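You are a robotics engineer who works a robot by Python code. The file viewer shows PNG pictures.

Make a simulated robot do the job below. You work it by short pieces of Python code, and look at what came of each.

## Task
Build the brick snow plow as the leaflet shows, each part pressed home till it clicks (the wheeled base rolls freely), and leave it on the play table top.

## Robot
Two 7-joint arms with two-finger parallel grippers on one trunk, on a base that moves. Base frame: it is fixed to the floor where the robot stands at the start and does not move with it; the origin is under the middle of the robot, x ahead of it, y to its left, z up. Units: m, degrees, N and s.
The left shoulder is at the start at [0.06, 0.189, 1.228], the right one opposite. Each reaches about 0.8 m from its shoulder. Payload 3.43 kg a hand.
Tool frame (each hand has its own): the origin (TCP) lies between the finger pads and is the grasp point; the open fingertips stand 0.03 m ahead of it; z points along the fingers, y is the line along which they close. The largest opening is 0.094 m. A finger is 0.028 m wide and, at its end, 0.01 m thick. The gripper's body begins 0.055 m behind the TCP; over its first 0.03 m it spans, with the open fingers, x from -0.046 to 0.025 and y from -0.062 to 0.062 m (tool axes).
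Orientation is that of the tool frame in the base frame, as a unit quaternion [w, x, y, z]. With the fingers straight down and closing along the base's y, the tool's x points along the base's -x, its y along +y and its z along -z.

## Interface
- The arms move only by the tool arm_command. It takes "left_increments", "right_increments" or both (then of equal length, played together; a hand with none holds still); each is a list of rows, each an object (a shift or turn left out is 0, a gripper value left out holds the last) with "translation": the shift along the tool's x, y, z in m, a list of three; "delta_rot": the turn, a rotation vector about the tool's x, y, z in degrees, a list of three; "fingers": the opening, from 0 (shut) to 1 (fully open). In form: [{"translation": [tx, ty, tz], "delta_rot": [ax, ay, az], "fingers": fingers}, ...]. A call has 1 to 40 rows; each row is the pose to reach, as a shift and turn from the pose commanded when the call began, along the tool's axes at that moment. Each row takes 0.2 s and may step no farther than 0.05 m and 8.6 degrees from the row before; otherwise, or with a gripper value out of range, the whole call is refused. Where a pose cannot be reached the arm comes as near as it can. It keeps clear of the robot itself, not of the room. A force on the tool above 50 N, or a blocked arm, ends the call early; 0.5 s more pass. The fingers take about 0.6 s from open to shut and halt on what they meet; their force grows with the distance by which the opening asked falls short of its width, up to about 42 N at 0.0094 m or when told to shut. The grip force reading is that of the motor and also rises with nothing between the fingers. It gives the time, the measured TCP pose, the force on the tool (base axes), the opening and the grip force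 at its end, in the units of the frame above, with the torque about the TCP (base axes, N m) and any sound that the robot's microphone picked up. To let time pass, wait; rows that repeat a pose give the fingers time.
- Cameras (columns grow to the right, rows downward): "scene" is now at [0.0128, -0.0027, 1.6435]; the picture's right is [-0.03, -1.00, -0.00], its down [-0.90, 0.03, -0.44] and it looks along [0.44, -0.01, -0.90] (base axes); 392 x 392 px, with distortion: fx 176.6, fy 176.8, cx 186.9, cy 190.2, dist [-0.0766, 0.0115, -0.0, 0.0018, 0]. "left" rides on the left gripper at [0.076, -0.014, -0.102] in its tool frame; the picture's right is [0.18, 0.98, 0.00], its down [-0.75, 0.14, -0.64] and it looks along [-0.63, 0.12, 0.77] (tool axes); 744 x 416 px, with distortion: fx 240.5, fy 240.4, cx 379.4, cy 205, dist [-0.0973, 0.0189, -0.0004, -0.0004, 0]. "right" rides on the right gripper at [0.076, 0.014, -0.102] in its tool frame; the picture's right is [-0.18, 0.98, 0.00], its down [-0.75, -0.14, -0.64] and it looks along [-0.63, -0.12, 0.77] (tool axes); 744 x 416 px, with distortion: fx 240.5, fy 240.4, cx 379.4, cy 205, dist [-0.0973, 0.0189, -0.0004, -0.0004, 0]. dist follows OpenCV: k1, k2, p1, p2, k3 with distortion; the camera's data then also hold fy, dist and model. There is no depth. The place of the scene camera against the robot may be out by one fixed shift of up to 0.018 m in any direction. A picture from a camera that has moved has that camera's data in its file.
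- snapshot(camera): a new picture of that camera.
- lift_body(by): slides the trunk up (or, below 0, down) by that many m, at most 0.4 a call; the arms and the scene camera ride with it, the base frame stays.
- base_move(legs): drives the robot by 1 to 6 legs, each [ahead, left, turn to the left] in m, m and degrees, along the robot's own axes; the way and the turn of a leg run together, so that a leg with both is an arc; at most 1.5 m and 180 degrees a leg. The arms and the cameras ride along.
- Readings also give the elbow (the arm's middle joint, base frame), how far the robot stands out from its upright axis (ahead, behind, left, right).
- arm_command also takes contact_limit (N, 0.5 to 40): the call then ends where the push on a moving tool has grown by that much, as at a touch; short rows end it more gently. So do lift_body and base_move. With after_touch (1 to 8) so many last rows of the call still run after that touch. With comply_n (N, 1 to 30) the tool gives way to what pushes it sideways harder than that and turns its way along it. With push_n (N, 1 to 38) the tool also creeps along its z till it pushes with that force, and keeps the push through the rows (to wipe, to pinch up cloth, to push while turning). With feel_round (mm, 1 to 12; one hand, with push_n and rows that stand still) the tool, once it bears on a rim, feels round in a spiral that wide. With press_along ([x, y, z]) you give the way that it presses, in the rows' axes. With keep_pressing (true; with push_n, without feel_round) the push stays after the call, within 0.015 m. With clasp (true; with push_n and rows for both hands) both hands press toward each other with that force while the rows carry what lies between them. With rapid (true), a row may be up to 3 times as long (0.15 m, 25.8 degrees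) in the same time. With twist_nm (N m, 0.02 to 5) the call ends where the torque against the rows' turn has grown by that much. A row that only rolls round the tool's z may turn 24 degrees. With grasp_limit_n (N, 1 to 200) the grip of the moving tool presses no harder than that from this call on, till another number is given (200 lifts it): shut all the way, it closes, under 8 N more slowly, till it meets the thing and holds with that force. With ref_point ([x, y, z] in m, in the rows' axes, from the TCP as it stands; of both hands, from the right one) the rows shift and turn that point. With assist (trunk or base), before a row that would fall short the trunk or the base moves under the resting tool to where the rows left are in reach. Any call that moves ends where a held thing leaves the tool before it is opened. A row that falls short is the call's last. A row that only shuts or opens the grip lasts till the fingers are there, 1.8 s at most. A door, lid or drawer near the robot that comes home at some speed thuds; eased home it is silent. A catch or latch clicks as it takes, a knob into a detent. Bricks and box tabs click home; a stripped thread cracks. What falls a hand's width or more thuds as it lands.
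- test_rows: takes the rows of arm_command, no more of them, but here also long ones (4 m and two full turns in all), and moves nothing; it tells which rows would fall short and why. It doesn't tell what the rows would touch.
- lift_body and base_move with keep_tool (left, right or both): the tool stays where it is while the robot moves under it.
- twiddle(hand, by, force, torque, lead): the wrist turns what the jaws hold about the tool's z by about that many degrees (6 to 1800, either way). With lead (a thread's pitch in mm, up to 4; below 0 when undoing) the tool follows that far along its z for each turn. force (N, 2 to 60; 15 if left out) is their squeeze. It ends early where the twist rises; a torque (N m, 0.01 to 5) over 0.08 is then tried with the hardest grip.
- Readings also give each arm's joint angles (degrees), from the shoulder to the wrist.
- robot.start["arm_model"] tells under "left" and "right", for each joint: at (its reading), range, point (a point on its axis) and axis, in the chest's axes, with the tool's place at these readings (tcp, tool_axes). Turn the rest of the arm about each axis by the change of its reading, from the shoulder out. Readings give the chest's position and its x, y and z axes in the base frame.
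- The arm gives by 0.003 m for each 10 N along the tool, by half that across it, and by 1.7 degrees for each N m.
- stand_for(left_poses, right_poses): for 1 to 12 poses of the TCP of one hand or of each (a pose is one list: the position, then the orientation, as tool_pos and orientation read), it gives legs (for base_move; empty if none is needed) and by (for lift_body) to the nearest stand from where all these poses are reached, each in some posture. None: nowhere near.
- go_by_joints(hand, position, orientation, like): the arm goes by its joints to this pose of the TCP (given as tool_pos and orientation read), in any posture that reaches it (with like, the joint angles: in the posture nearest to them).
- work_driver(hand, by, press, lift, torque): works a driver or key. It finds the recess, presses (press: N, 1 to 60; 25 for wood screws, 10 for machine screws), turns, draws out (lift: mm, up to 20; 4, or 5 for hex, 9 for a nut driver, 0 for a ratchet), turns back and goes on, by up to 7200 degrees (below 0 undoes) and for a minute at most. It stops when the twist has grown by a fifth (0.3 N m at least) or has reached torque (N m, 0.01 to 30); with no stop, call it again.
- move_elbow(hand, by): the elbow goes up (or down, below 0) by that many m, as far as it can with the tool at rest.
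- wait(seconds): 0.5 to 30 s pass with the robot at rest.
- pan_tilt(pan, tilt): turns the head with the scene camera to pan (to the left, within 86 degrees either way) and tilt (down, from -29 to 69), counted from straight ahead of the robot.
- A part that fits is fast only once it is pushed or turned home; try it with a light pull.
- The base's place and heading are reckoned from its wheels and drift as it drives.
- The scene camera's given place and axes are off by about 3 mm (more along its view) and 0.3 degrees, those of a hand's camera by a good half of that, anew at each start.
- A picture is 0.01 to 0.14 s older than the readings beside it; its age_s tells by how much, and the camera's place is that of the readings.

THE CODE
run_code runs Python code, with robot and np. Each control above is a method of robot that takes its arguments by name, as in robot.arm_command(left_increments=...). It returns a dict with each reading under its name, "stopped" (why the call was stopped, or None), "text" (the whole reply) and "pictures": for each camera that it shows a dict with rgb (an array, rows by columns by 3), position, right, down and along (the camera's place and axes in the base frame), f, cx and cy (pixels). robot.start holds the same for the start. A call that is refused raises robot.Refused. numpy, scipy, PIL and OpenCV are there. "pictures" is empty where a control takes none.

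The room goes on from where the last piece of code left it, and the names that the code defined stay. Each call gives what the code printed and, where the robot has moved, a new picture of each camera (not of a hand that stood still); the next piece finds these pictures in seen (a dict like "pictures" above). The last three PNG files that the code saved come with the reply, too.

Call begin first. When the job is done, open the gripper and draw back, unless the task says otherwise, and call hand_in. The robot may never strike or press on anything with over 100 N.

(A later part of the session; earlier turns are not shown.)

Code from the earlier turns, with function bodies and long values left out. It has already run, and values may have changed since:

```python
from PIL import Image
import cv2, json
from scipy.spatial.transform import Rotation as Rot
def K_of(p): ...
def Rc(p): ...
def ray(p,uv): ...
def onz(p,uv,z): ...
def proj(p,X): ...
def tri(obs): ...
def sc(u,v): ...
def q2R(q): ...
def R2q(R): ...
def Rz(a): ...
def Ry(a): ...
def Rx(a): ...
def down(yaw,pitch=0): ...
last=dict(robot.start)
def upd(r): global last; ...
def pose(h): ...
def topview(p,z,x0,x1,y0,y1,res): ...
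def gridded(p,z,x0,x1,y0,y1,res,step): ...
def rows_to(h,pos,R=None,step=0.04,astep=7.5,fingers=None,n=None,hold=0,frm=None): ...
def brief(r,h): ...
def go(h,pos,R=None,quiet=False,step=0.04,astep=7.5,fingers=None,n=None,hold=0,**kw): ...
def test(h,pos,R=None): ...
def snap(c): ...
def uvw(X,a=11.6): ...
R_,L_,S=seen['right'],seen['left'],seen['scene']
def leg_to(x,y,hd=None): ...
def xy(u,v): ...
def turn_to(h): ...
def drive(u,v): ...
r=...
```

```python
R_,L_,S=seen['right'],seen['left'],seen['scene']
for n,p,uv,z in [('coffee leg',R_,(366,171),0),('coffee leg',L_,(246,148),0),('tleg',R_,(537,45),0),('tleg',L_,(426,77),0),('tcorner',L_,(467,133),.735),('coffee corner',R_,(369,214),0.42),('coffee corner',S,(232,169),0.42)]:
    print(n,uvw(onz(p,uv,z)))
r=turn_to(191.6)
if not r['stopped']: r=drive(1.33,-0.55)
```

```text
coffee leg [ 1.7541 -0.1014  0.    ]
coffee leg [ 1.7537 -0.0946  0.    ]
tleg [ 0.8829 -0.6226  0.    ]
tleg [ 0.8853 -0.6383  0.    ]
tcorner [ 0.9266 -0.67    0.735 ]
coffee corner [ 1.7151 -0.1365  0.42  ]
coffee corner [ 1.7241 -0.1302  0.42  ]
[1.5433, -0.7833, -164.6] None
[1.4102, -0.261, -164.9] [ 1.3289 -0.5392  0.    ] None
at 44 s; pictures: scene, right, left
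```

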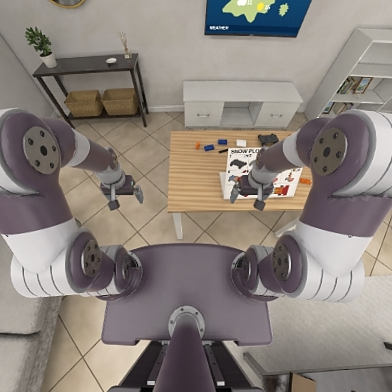

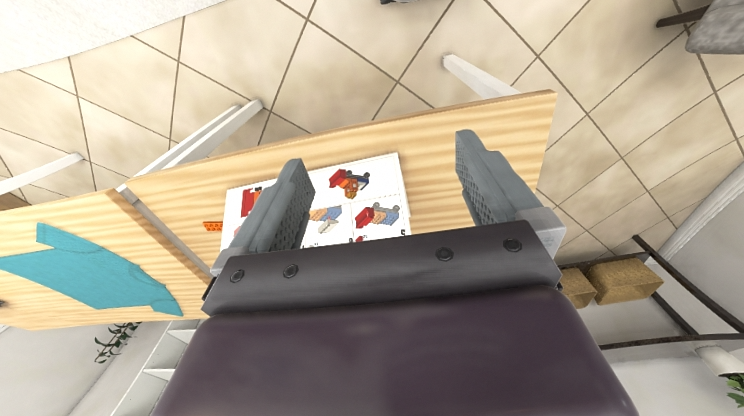

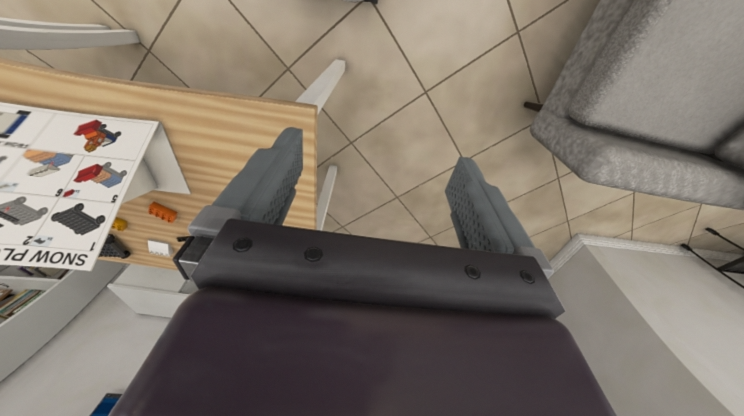

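```python
R_,L_,S=seen['right'],seen['left'],seen['scene']
BL=tri([(R_,(398,153)),(L_,(158,121))]); print(uvw(BL[0]),BL[1])
TL=tri([(S,(228,148)),(L_,(92,270))]); print(uvw(TL[0]),TL[1])
print(uvw(onz(R_,(227,189),BL[0][2])))
r=drive(1.33,-0.33)
T=Rz(11.6)
def W(u,v,z): return T@np.array([u,v,z])
Rv=down(191.6,40)
print(Rv[:,2], test('right',W(0.99,-0.135,0.98),Rv))
```

```text
[ 0.8241 -0.3596  0.7461] [array([-0.1, -0.9]), array([-0. ,  0.9])]
[ 0.6797 -0.3805  1.0027] [array([-0.1, -0.2]), array([-0.3, -0.7])]
[0.7822 0.0553 0.7461]
[1.3741, -0.0568, -164.7] [ 1.3346 -0.3319  0.    ] None
[ 0.6297  0.1293 -0.766 ] right hand would fall short: row 6 (row 6: joint 6 at its end (1 is at the shoulder); short by 0.008 m and 3.0 degrees; the last pose is in reach with the trunk moved by 0.05 m; with assist the robot looks for a place from which the rows are in reach)
at 46 s; pictures: scene, right, left
```

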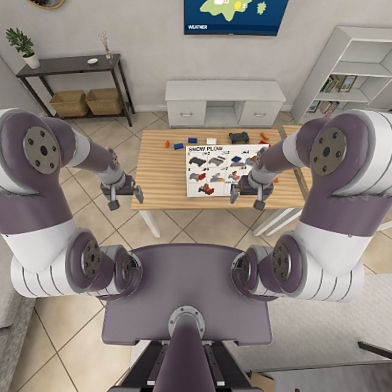

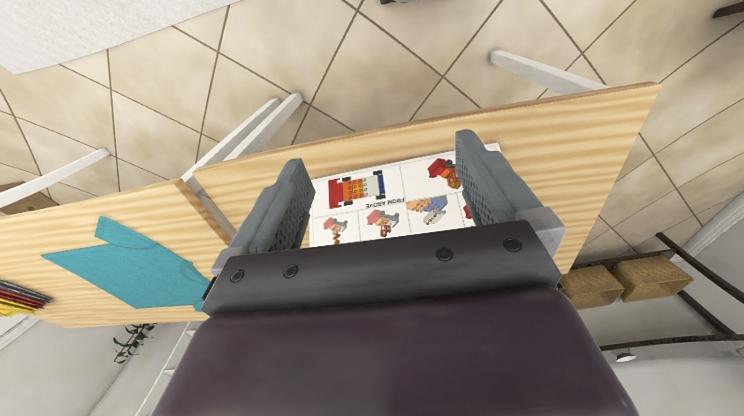

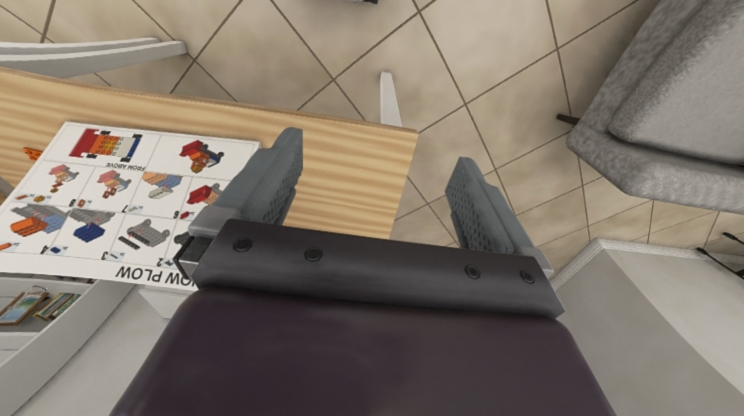

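```python
CAM={'right':np.array([0.076,0.014,-0.102]),'left':np.array([0.076,-0.014,-0.102])}
nL=T@np.array([0.87,0.03,0.49]); nL/=np.linalg.norm(nL); cL=W(0.745,-0.155,0.875)
def look_leaf(target,dist,pitch=-50,off=12):
    R=down(193,pitch)
    d=R@np.array([-np.sin(np.radians(off)),0,np.cos(np.radians(off))])
    cam=target-d*dist
    tcp=cam-R@CAM['right']
    tip=tcp+R[:,2]*0.03
    return tcp,R,(tip-cL)@nL
tcp,R,cl=look_leaf(cL,0.27,-45,15); print(uvw(tcp),cl,test('right',tcp,R))
```

```text
[ 0.8526 -0.1384  0.9916] 0.12251036312317409 right hand would fall short: row 5, 6, 7 (row 5: joint 2 at its end (1 is at the shoulder); short by 0.023 m and 6.0 degrees; another posture of the arm reaches the last pose; with assist the robot looks for a place from which the rows are in reach)
at 46 s; pictures: scene
```

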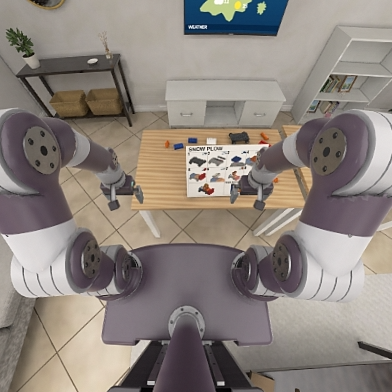

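```python
AM=robot.start['arm_model']
def fk_chest(h,q,allpts=False):
    m=AM[h]; M=np.eye(4); pts=[]
    for i in range(7):
        ax=np.array(m['axis'][i]); ax=ax/np.linalg.norm(ax); p=np.array(m['point'][i])
        pts.append(M[:3,:3]@p+M[:3,3])
        Ri=Rot.from_rotvec(ax*np.radians(q[i]-m['at'][i])).as_matrix()
        Ti=np.eye(4); Ti[:3,:3]=Ri; Ti[:3,3]=p-Ri@p
        M=M@Ti
    p=M[:3,:3]@np.array(m['tcp'])+M[:3,3]; R=M[:3,:3]@np.array(m['tool_axes']).T
    return (p,R,pts) if allpts else (p,R)
def fk(h,q):
    C=np.array(last['chest axes']).T; p,R=fk_chest(h,q); return C@p+last['chest position'],C@R
print(fk('right',last['right_joint angles']),pose('right'),last['right_joint angles'])
from scipy.optimize import least_squares
def ik(h,pos,R,q0=None):
    q0=np.array(last[h+'_joint angles'] if q0 is None else q0,float); rg=np.array(AM[h]['range'])
    def f(q):
        p,Rq=fk(h,q); return np.r_[(p-pos)*1000,Rot.from_matrix(R.T@Rq).as_rotvec(degrees=True)*3,(q-q0)*0.003]
    s=least_squares(f,np.clip(q0,rg[:,0]+.1,rg[:,1]-.1),bounds=(rg[:,0],rg[:,1])); return np.round(s.x,1),np.round(np.abs(s.fun[:6]).max(),2)
print(ik('right',tcp,R))
print(rows_to('right',tcp,R)[-1])
```

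```text
(array([0.9924, 0.0703, 1.0995]), array([[ 0.9644,  0.2644,  0.0002],
       [ 0.2644, -0.9644, -0.002 ],
       [-0.0003,  0.002 , -1.    ]])) (array([0.9901, 0.0706, 1.0978]), array([[ 0.9646,  0.2637,  0.0042],
       [ 0.2637, -0.9646, -0.0015],
       [ 0.0037,  0.0025, -1.    ]])) [7.0, -3.3, 26.5, 125.3, 0.3, 30.8, -7.0]
(array([  6. ,  13.8,  55.2, 108.1,  -3.6, -42.8,   0.2]), np.float64(0.0))
{'translation': [-0.1321482562263686, -0.0003036833256721541, 0.10569627564955218], 'delta_rot': [1.0312062685092902, -45.20864731282594, 2.1145188657481873]}
at 46 s; pictures: none, as the robot has not moved
```

```python
def gj(h,pos,R,like=None):
    if like is None:
        like,e=ik(h,pos,R)
        if e>1: print('ik err',e,like); return None
    r=upd(robot.go_by_joints(hand=h,position=[float(x) for x in pos],orientation=R2q(R),like=[float(x) for x in like])); brief(r,h); print(r[h+'_joint angles']); return r
gj('right',tcp,R)
p=snap('right'); leafpics=[p]
Image.fromarray(p['rgb'][::-1,::-1]).resize((1860,1040),Image.LANCZOS).save('a.png')
```

```text
right pos [0.8617 0.0344 0.9902] yaw -167.1 z [-0.687 -0.162 -0.708] F [0.4, -0.1, 0.1] w 0.0939 g 0.2 stop: None
[6.6, 15.0, 52.3, 110.8, -4.5, -43.9, 0.5]
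at 49 s; pictures: scene, right, a.png
```

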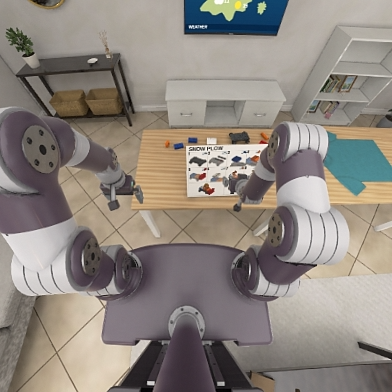

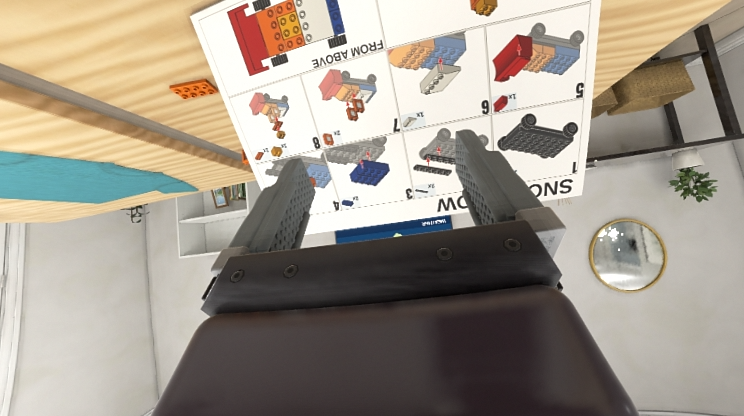

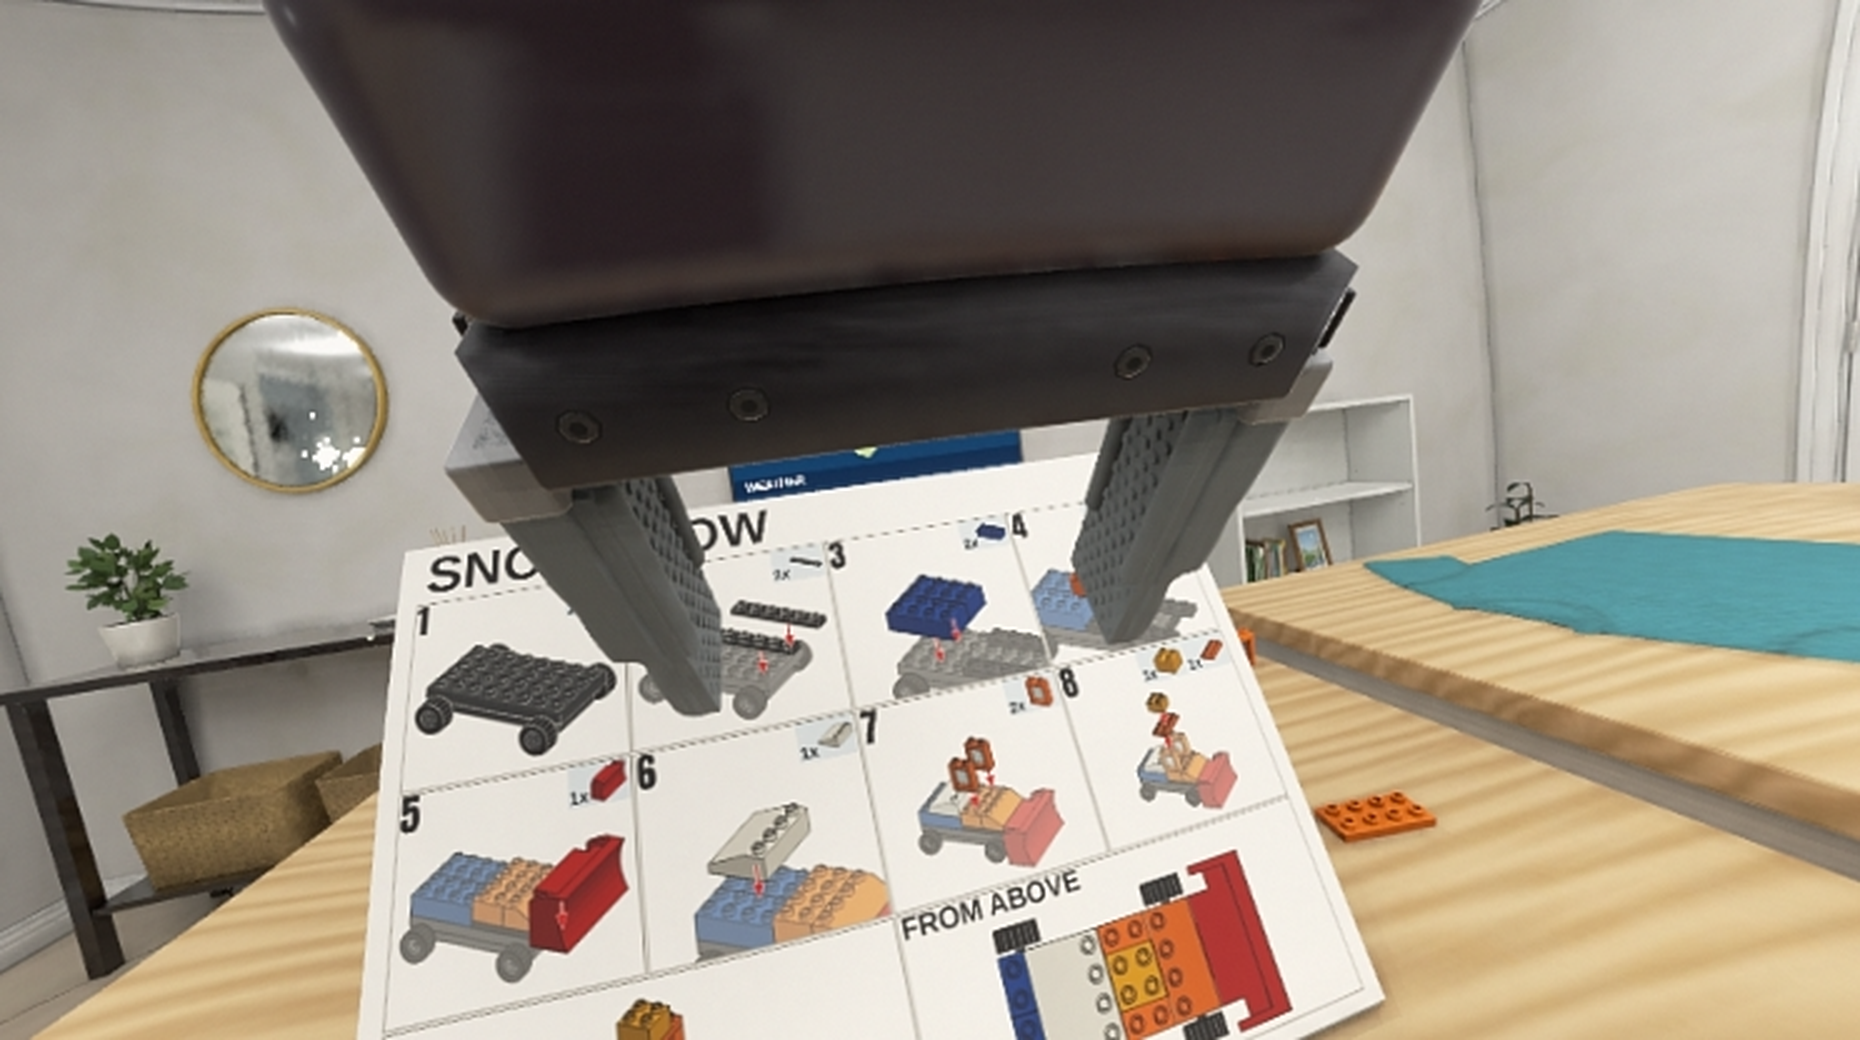

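```python
pL=snap('left'); pS=snap('scene'); p=leafpics[0]
BR=tri([(p,(189.5,16)),(pL,(66,122))]); print(uvw(BR[0]),BR[1])
TLc=tri([(p,(581,195)),(pS,(186.5,145))]); print(uvw(TLc[0]),TLc[1])
BLc=tri([(pL,(259,143)),(pS,(187.5,196))]); print(uvw(BLc[0]),BLc[1])
Image.fromarray(pL['rgb']).crop((0,80,372,330)).resize((1488,1000),Image.LANCZOS).save('a.png')
Image.fromarray(pS['rgb']).crop((160,120,300,220)).resize((1400,1000),Image.LANCZOS).save('b.png')
```

```text
[0.7751 0.0592 0.7415] [array([0.1, 0.1]), array([ 0. , -0.1])]
[ 0.676  -0.3751  1.0024] [array([ 1. , -0.6]), array([ 0.2, -0.2])]
[ 0.8232 -0.3603  0.7441] [array([-0. , -0.6]), array([-0. , -0.2])]
at 49 s; pictures: a.png, b.png
```

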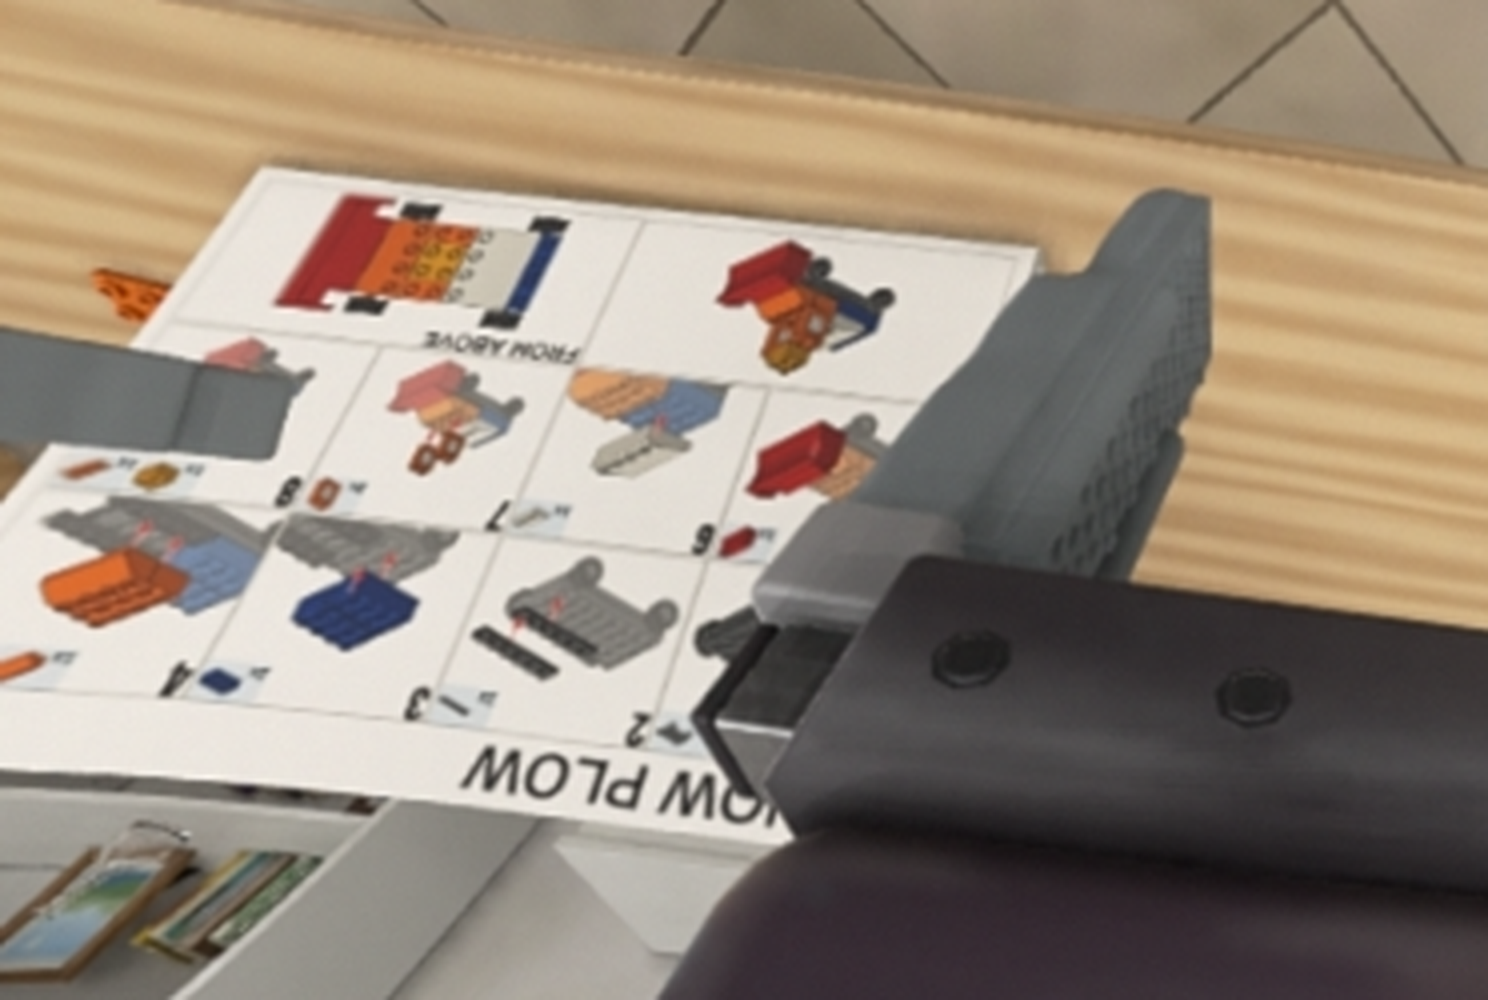

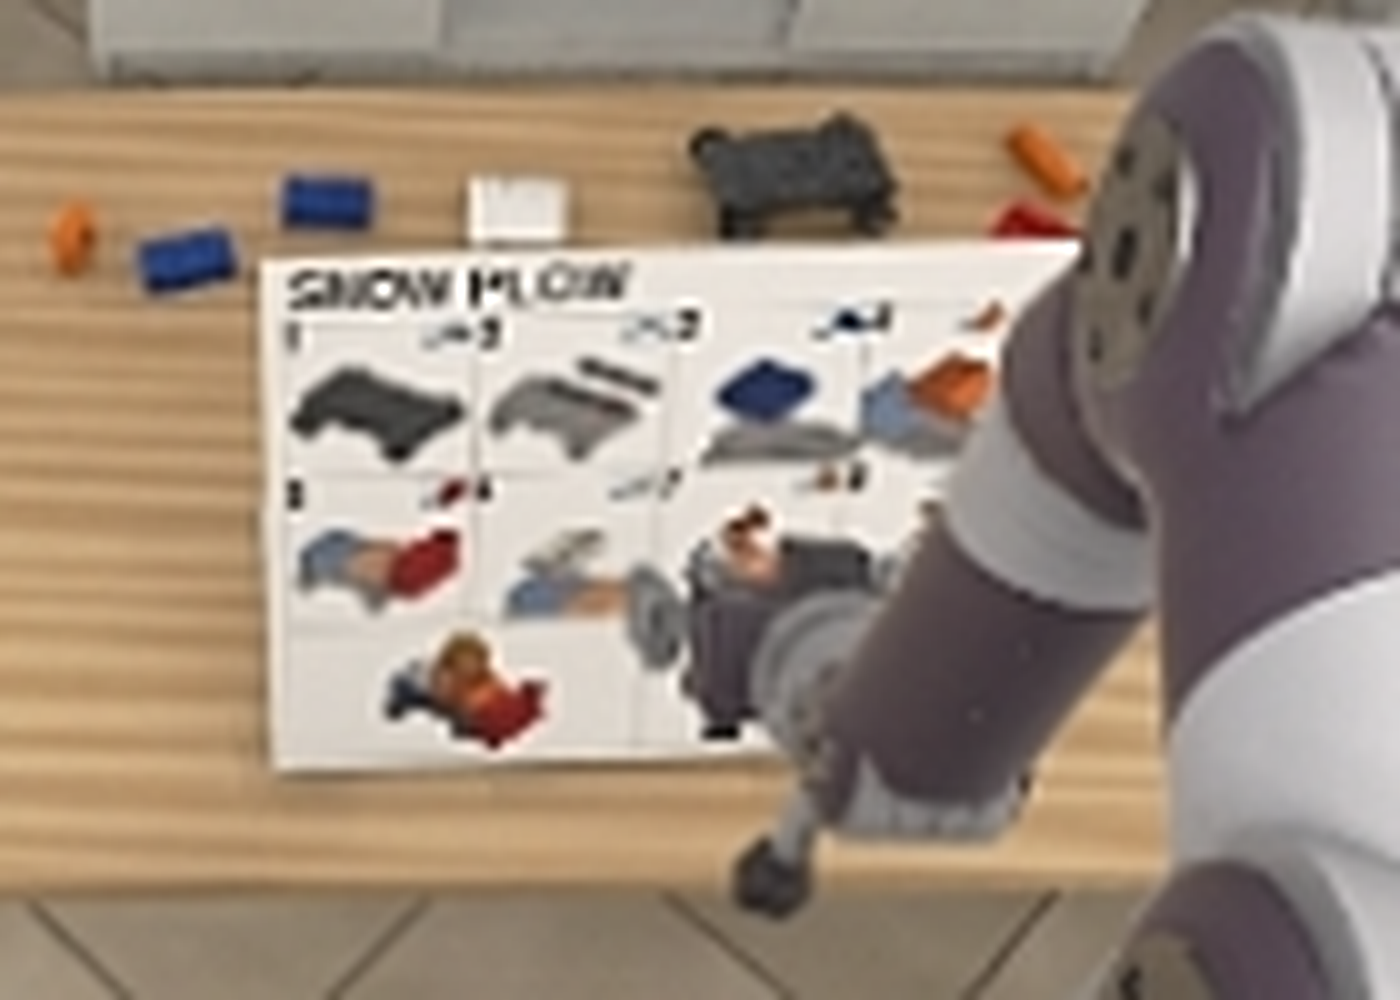

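```python
O=BLc[0]; ex=BR[0]-O; print(np.linalg.norm(ex)); ex/=np.linalg.norm(ex); ey=TLc[0]-O; print(np.linalg.norm(ey),ey@ex); ey-=ex*(ey@ex); ey/=np.linalg.norm(ey); nL=np.cross(ex,ey); print(nL)
yawL=np.degrees(np.arctan2(-nL[1],-nL[0])); print(yawL)
def remap_pts(p,Wp,shape,interp=cv2.INTER_LANCZOS4):
    Xc=(Wp.reshape(-1,3)-p['position'])@Rc(p)
    ok=Xc[:,2]>0.01
    n=Xc[:,:2]/np.maximum(Xc[:,2:],0.01); r2=(n**2).sum(1)
    k1,k2,p1,p2,k3=p['dist']; f=1+k1*r2+k2*r2**2
    xd=n[:,0]*f+2*p1*n[:,0]*n[:,1]+p2*(r2+2*n[:,0]**2); yd=n[:,1]*f+p1*(r2+2*n[:,1]**2)+2*p2*n[:,0]*n[:,1]
    u=xd*p['f']+p['cx']; v=yd*p['fy']+p['cy']; u[~ok]=-10
    return cv2.remap(p['rgb'],u.reshape(shape).astype('f4'),v.reshape(shape).astype('f4'),interp)
def rect_leaf(p,x0,x1,y0,y1,res):
    X,Y=np.meshgrid(np.arange(x0,x1,res),np.arange(y1,y0,-res))
    return remap_pts(p,O+X[...,None]*ex+Y[...,None]*ey,X.shape)
def leaf_pose(x,y,clear=0.04,pitch=-60,off=17):
    R=down(yawL,pitch); d=R@np.array([-np.sin(np.radians(off)),0,np.cos(np.radians(off))])
    tg=O+ex*x+ey*y
    dist=0.15
    while True:
        tcp=tg-d*dist-R@CAM['right']
        cl=min(((tcp+R@np.array([sx*0.014,sy*0.057,0.03]))-O)@nL for sx in(-1,1) for sy in (-1,1))
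        if cl>clear: return tcp,R
        dist+=0.002
for (x,y) in [(0.06,0.215),(0.36,0.215),(0.06,0.125),(0.36,0.125),(0.11,0.045),(0.31,0.045)]:
    tcp,R=leaf_pose(x,y); print(x,y,uvw(tcp),uvw(tcp+R@CAM['right']),ik('right',tcp,R))
Image.fromarray(rect_leaf(leafpics[0],-0.01,0.43,-0.01,0.31,0.0003)).save('a.png')
```

```text
0.42222552954845033
0.29775054004009927 0.000502808365071641
[0.8237 0.273  0.497 ]
-161.66276084368994
0.06 0.215 [ 0.7572 -0.2921  0.9856] [ 0.8843 -0.2912  0.9708] (array([-18.1,  34. ,  46.4,  89.1,  17.4, -50.6,  -3.6]), np.float64(0.0))
0.36 0.215 [0.723  0.006  0.9838] [0.8501 0.0069 0.9689] (array([ 30.6,  42.9,  37. ,  82.6, -41.2, -46.7,  13.2]), np.float64(0.0))
0.06 0.125 [ 0.8017 -0.2875  0.9075] [ 0.9288 -0.2865  0.8927] (array([-20.4,  45.1,  52.4,  84.1,  17.5, -62.1,   0.5]), np.float64(0.0))
0.36 0.125 [0.7675 0.0106 0.9057] [0.8946 0.0115 0.8908] (array([ 34.5,  52.7,  42.1,  78.2, -39.9, -55.2,   5.1]), np.float64(0.0))
0.11 0.045 [ 0.8355 -0.2337  0.8378] [ 0.9626 -0.2327  0.8229] (array([-12.1,  57.8,  56.6,  77.4,   8.6, -72.4,   2. ]), np.float64(0.0))
0.31 0.045 [ 0.8127 -0.035   0.8365] [ 0.9398 -0.0341  0.8217] (array([ 31.1,  61.8,  48.7,  74.3, -32.5, -64.8,  -3. ]), np.float64(0.0))
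at 49 s; pictures: a.png
```

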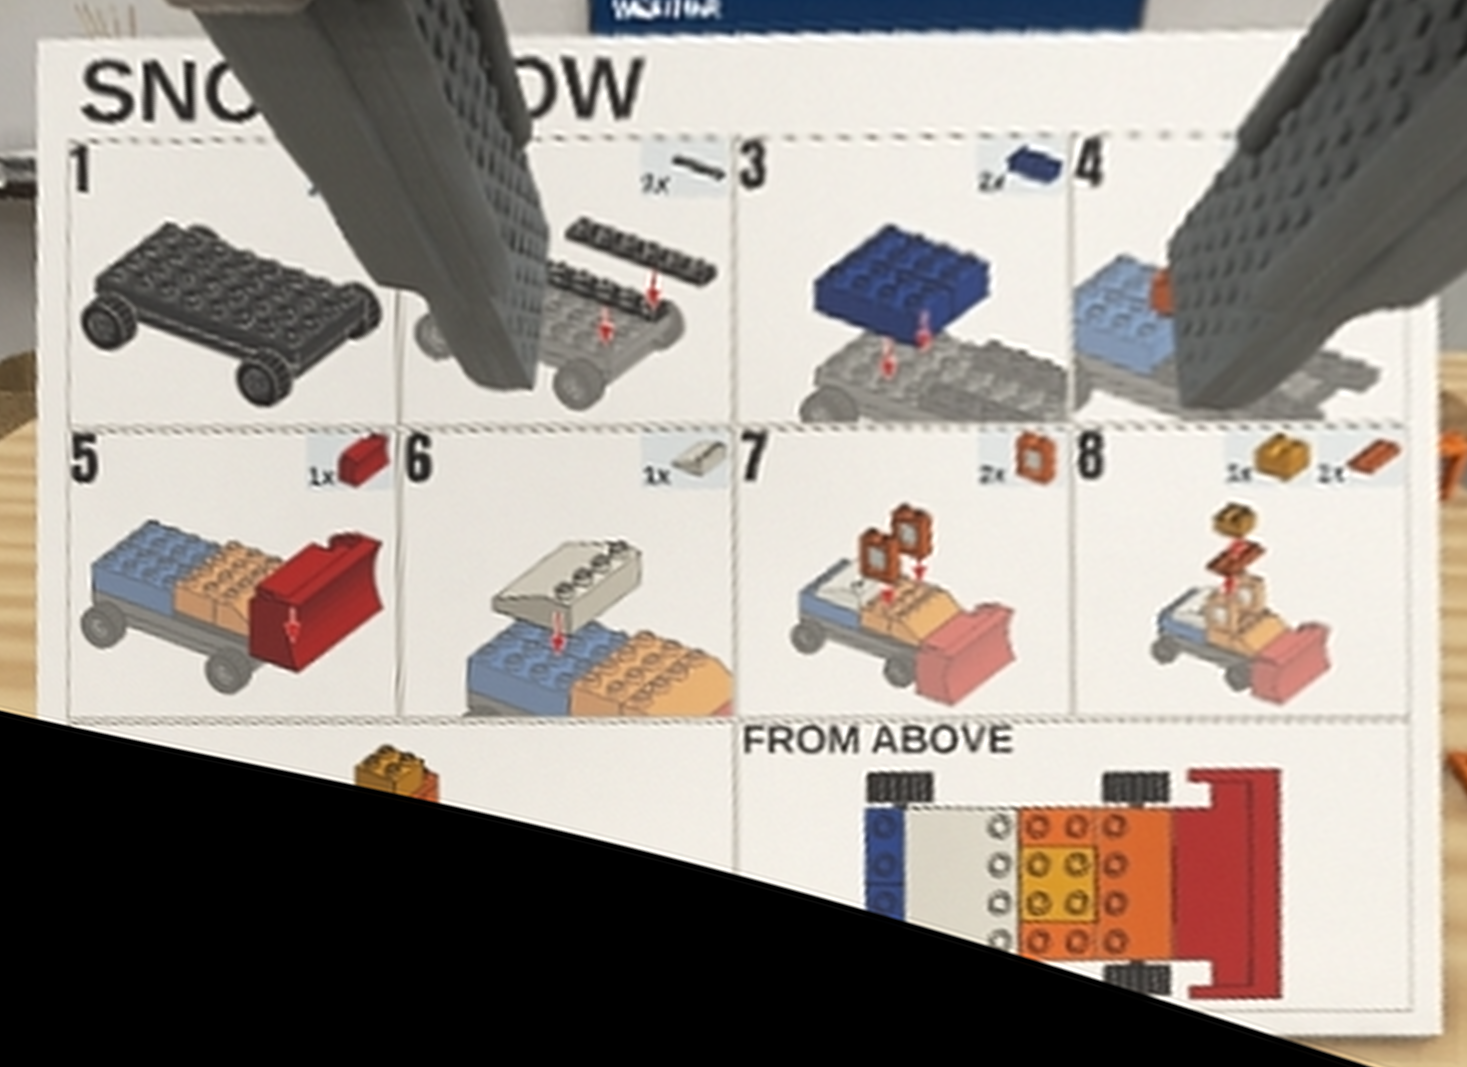

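```python
def mv(h,pos,R=None,quiet=True,**kw):
    t=test(h,pos,R)
    if 'fall short' in t and 'would fall short' in t:
        print('TEST:',t); raise RuntimeError('short')
    return go(h,pos,R,quiet=quiet,**kw)
panel={}
def shoot(name,x,y,pitch=-60):
    tcp,R=leaf_pose(x,y,pitch=pitch); L=[]
    for dx,dy in [(0,0),(0.0043,0.001),(0.001,0.0047),(-0.0036,0.002),(-0.002,-0.0041),(0.003,-0.003)]:
        r=mv('right',tcp+ex*dx+ey*dy,R,step=0.03,astep=5)
        if r['stopped']: raise RuntimeError
        L.append(snap('right'))
    panel[name]=(x,y,L)
def stack(name,w=0.052,hh=0.046,res=0.00013):
    x,y,L=panel[name]
    ims=[rect_leaf(p,x-w,x+w,y-hh,y+hh,res).astype('f4') for p in L]
    g0=cv2.GaussianBlur(ims[0].mean(2),(0,0),2); acc=[ims[0]]
    for im in ims[1:]:
        Wm=np.eye(2,3,dtype='f4'); mask=np.zeros(g0.shape,'u1'); H,Wd=g0.shape; mask[H//5:-H//8,Wd//5:-Wd//5]=255
        try:
            _,Wm=cv2.findTransformECC(g0,cv2.GaussianBlur(im.mean(2),(0,0),2),Wm,cv2.MOTION_AFFINE,(3,100,1e-5),mask,1)
            acc.append(cv2.warpAffine(im,Wm,(Wd,H),flags=cv2.INTER_LINEAR|cv2.WARP_INVERSE_MAP,borderMode=cv2.BORDER_REPLICATE))
        except Exception as e: print('ecc fail')
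    m=np.mean(acc,0); m=m+1.0*(m-cv2.GaussianBlur(m,(0,0),3.5))
    return (255*(np.clip(m,0,255)/255)**0.75).astype('u1')
print(test('right',*leaf_pose(0.06,0.226)))
for i,x in enumerate([0.06,0.16,0.26,0.36]): shoot(i+1,x,0.226)
Image.fromarray(np.hstack([stack(1),stack(2)])).save('a.png')
Image.fromarray(np.hstack([stack(3),stack(4)])).save('b.png')
```

```text
every row is in reach
at 68 s; pictures: scene, right, a.png, b.png
```

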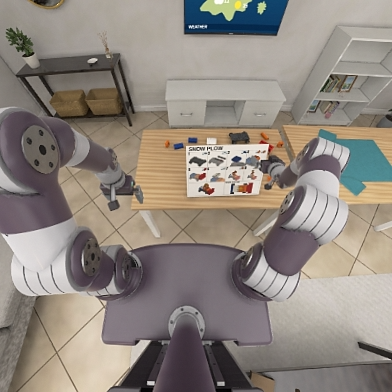

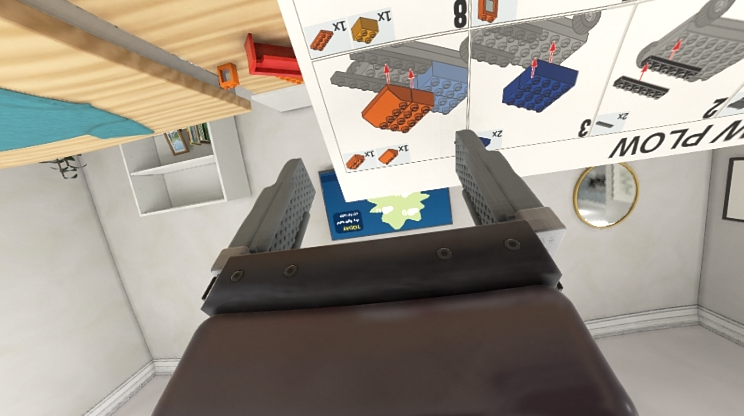

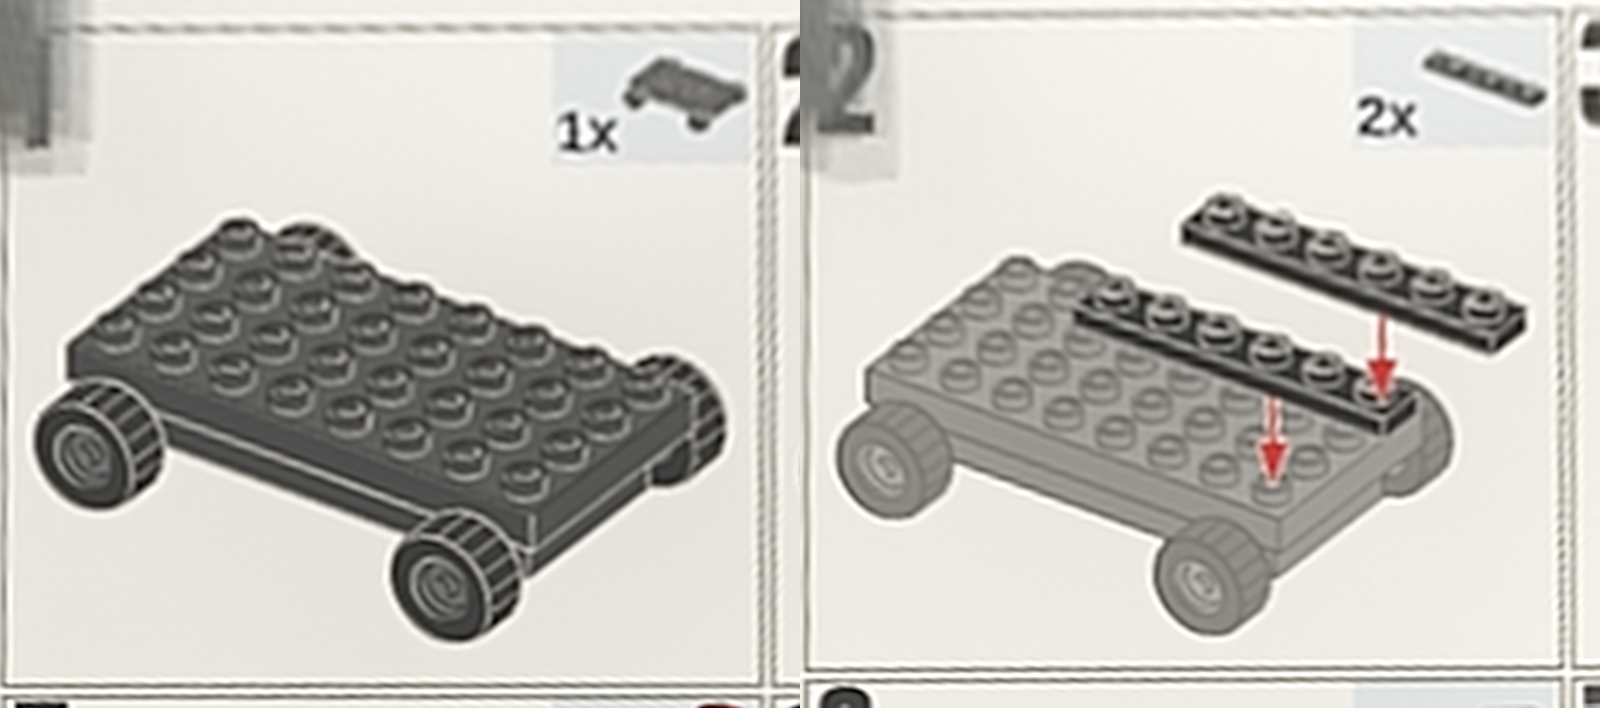

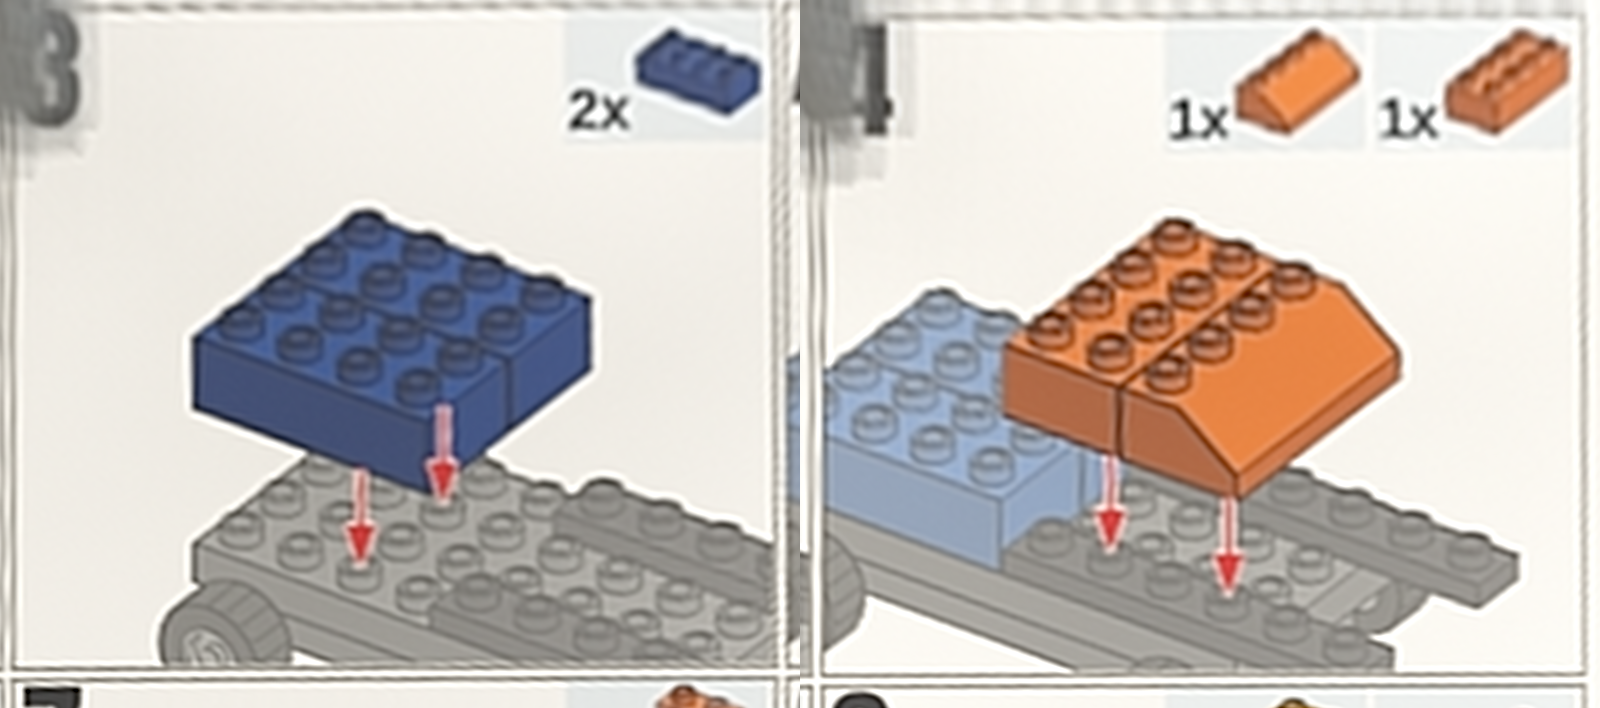

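```python
for i,x in [(8,0.36),(7,0.26),(6,0.16),(5,0.06)]: shoot(i,x,0.139)
shoot(9,0.11,0.052,pitch=-55); shoot(10,0.31,0.052,pitch=-55)
Image.fromarray(np.hstack([stack(5),stack(6)])).save('a.png')
Image.fromarray(np.hstack([stack(7,w=0.045,res=0.0001),stack(8,w=0.045,res=0.0001)])).save('b.png')
Image.fromarray(np.hstack([stack(9,w=0.055,res=0.00012),stack(10,w=0.07,res=0.00012)])).save('c.png')
```

```text
at 94 s; pictures: scene, right, a.png, b.png
```

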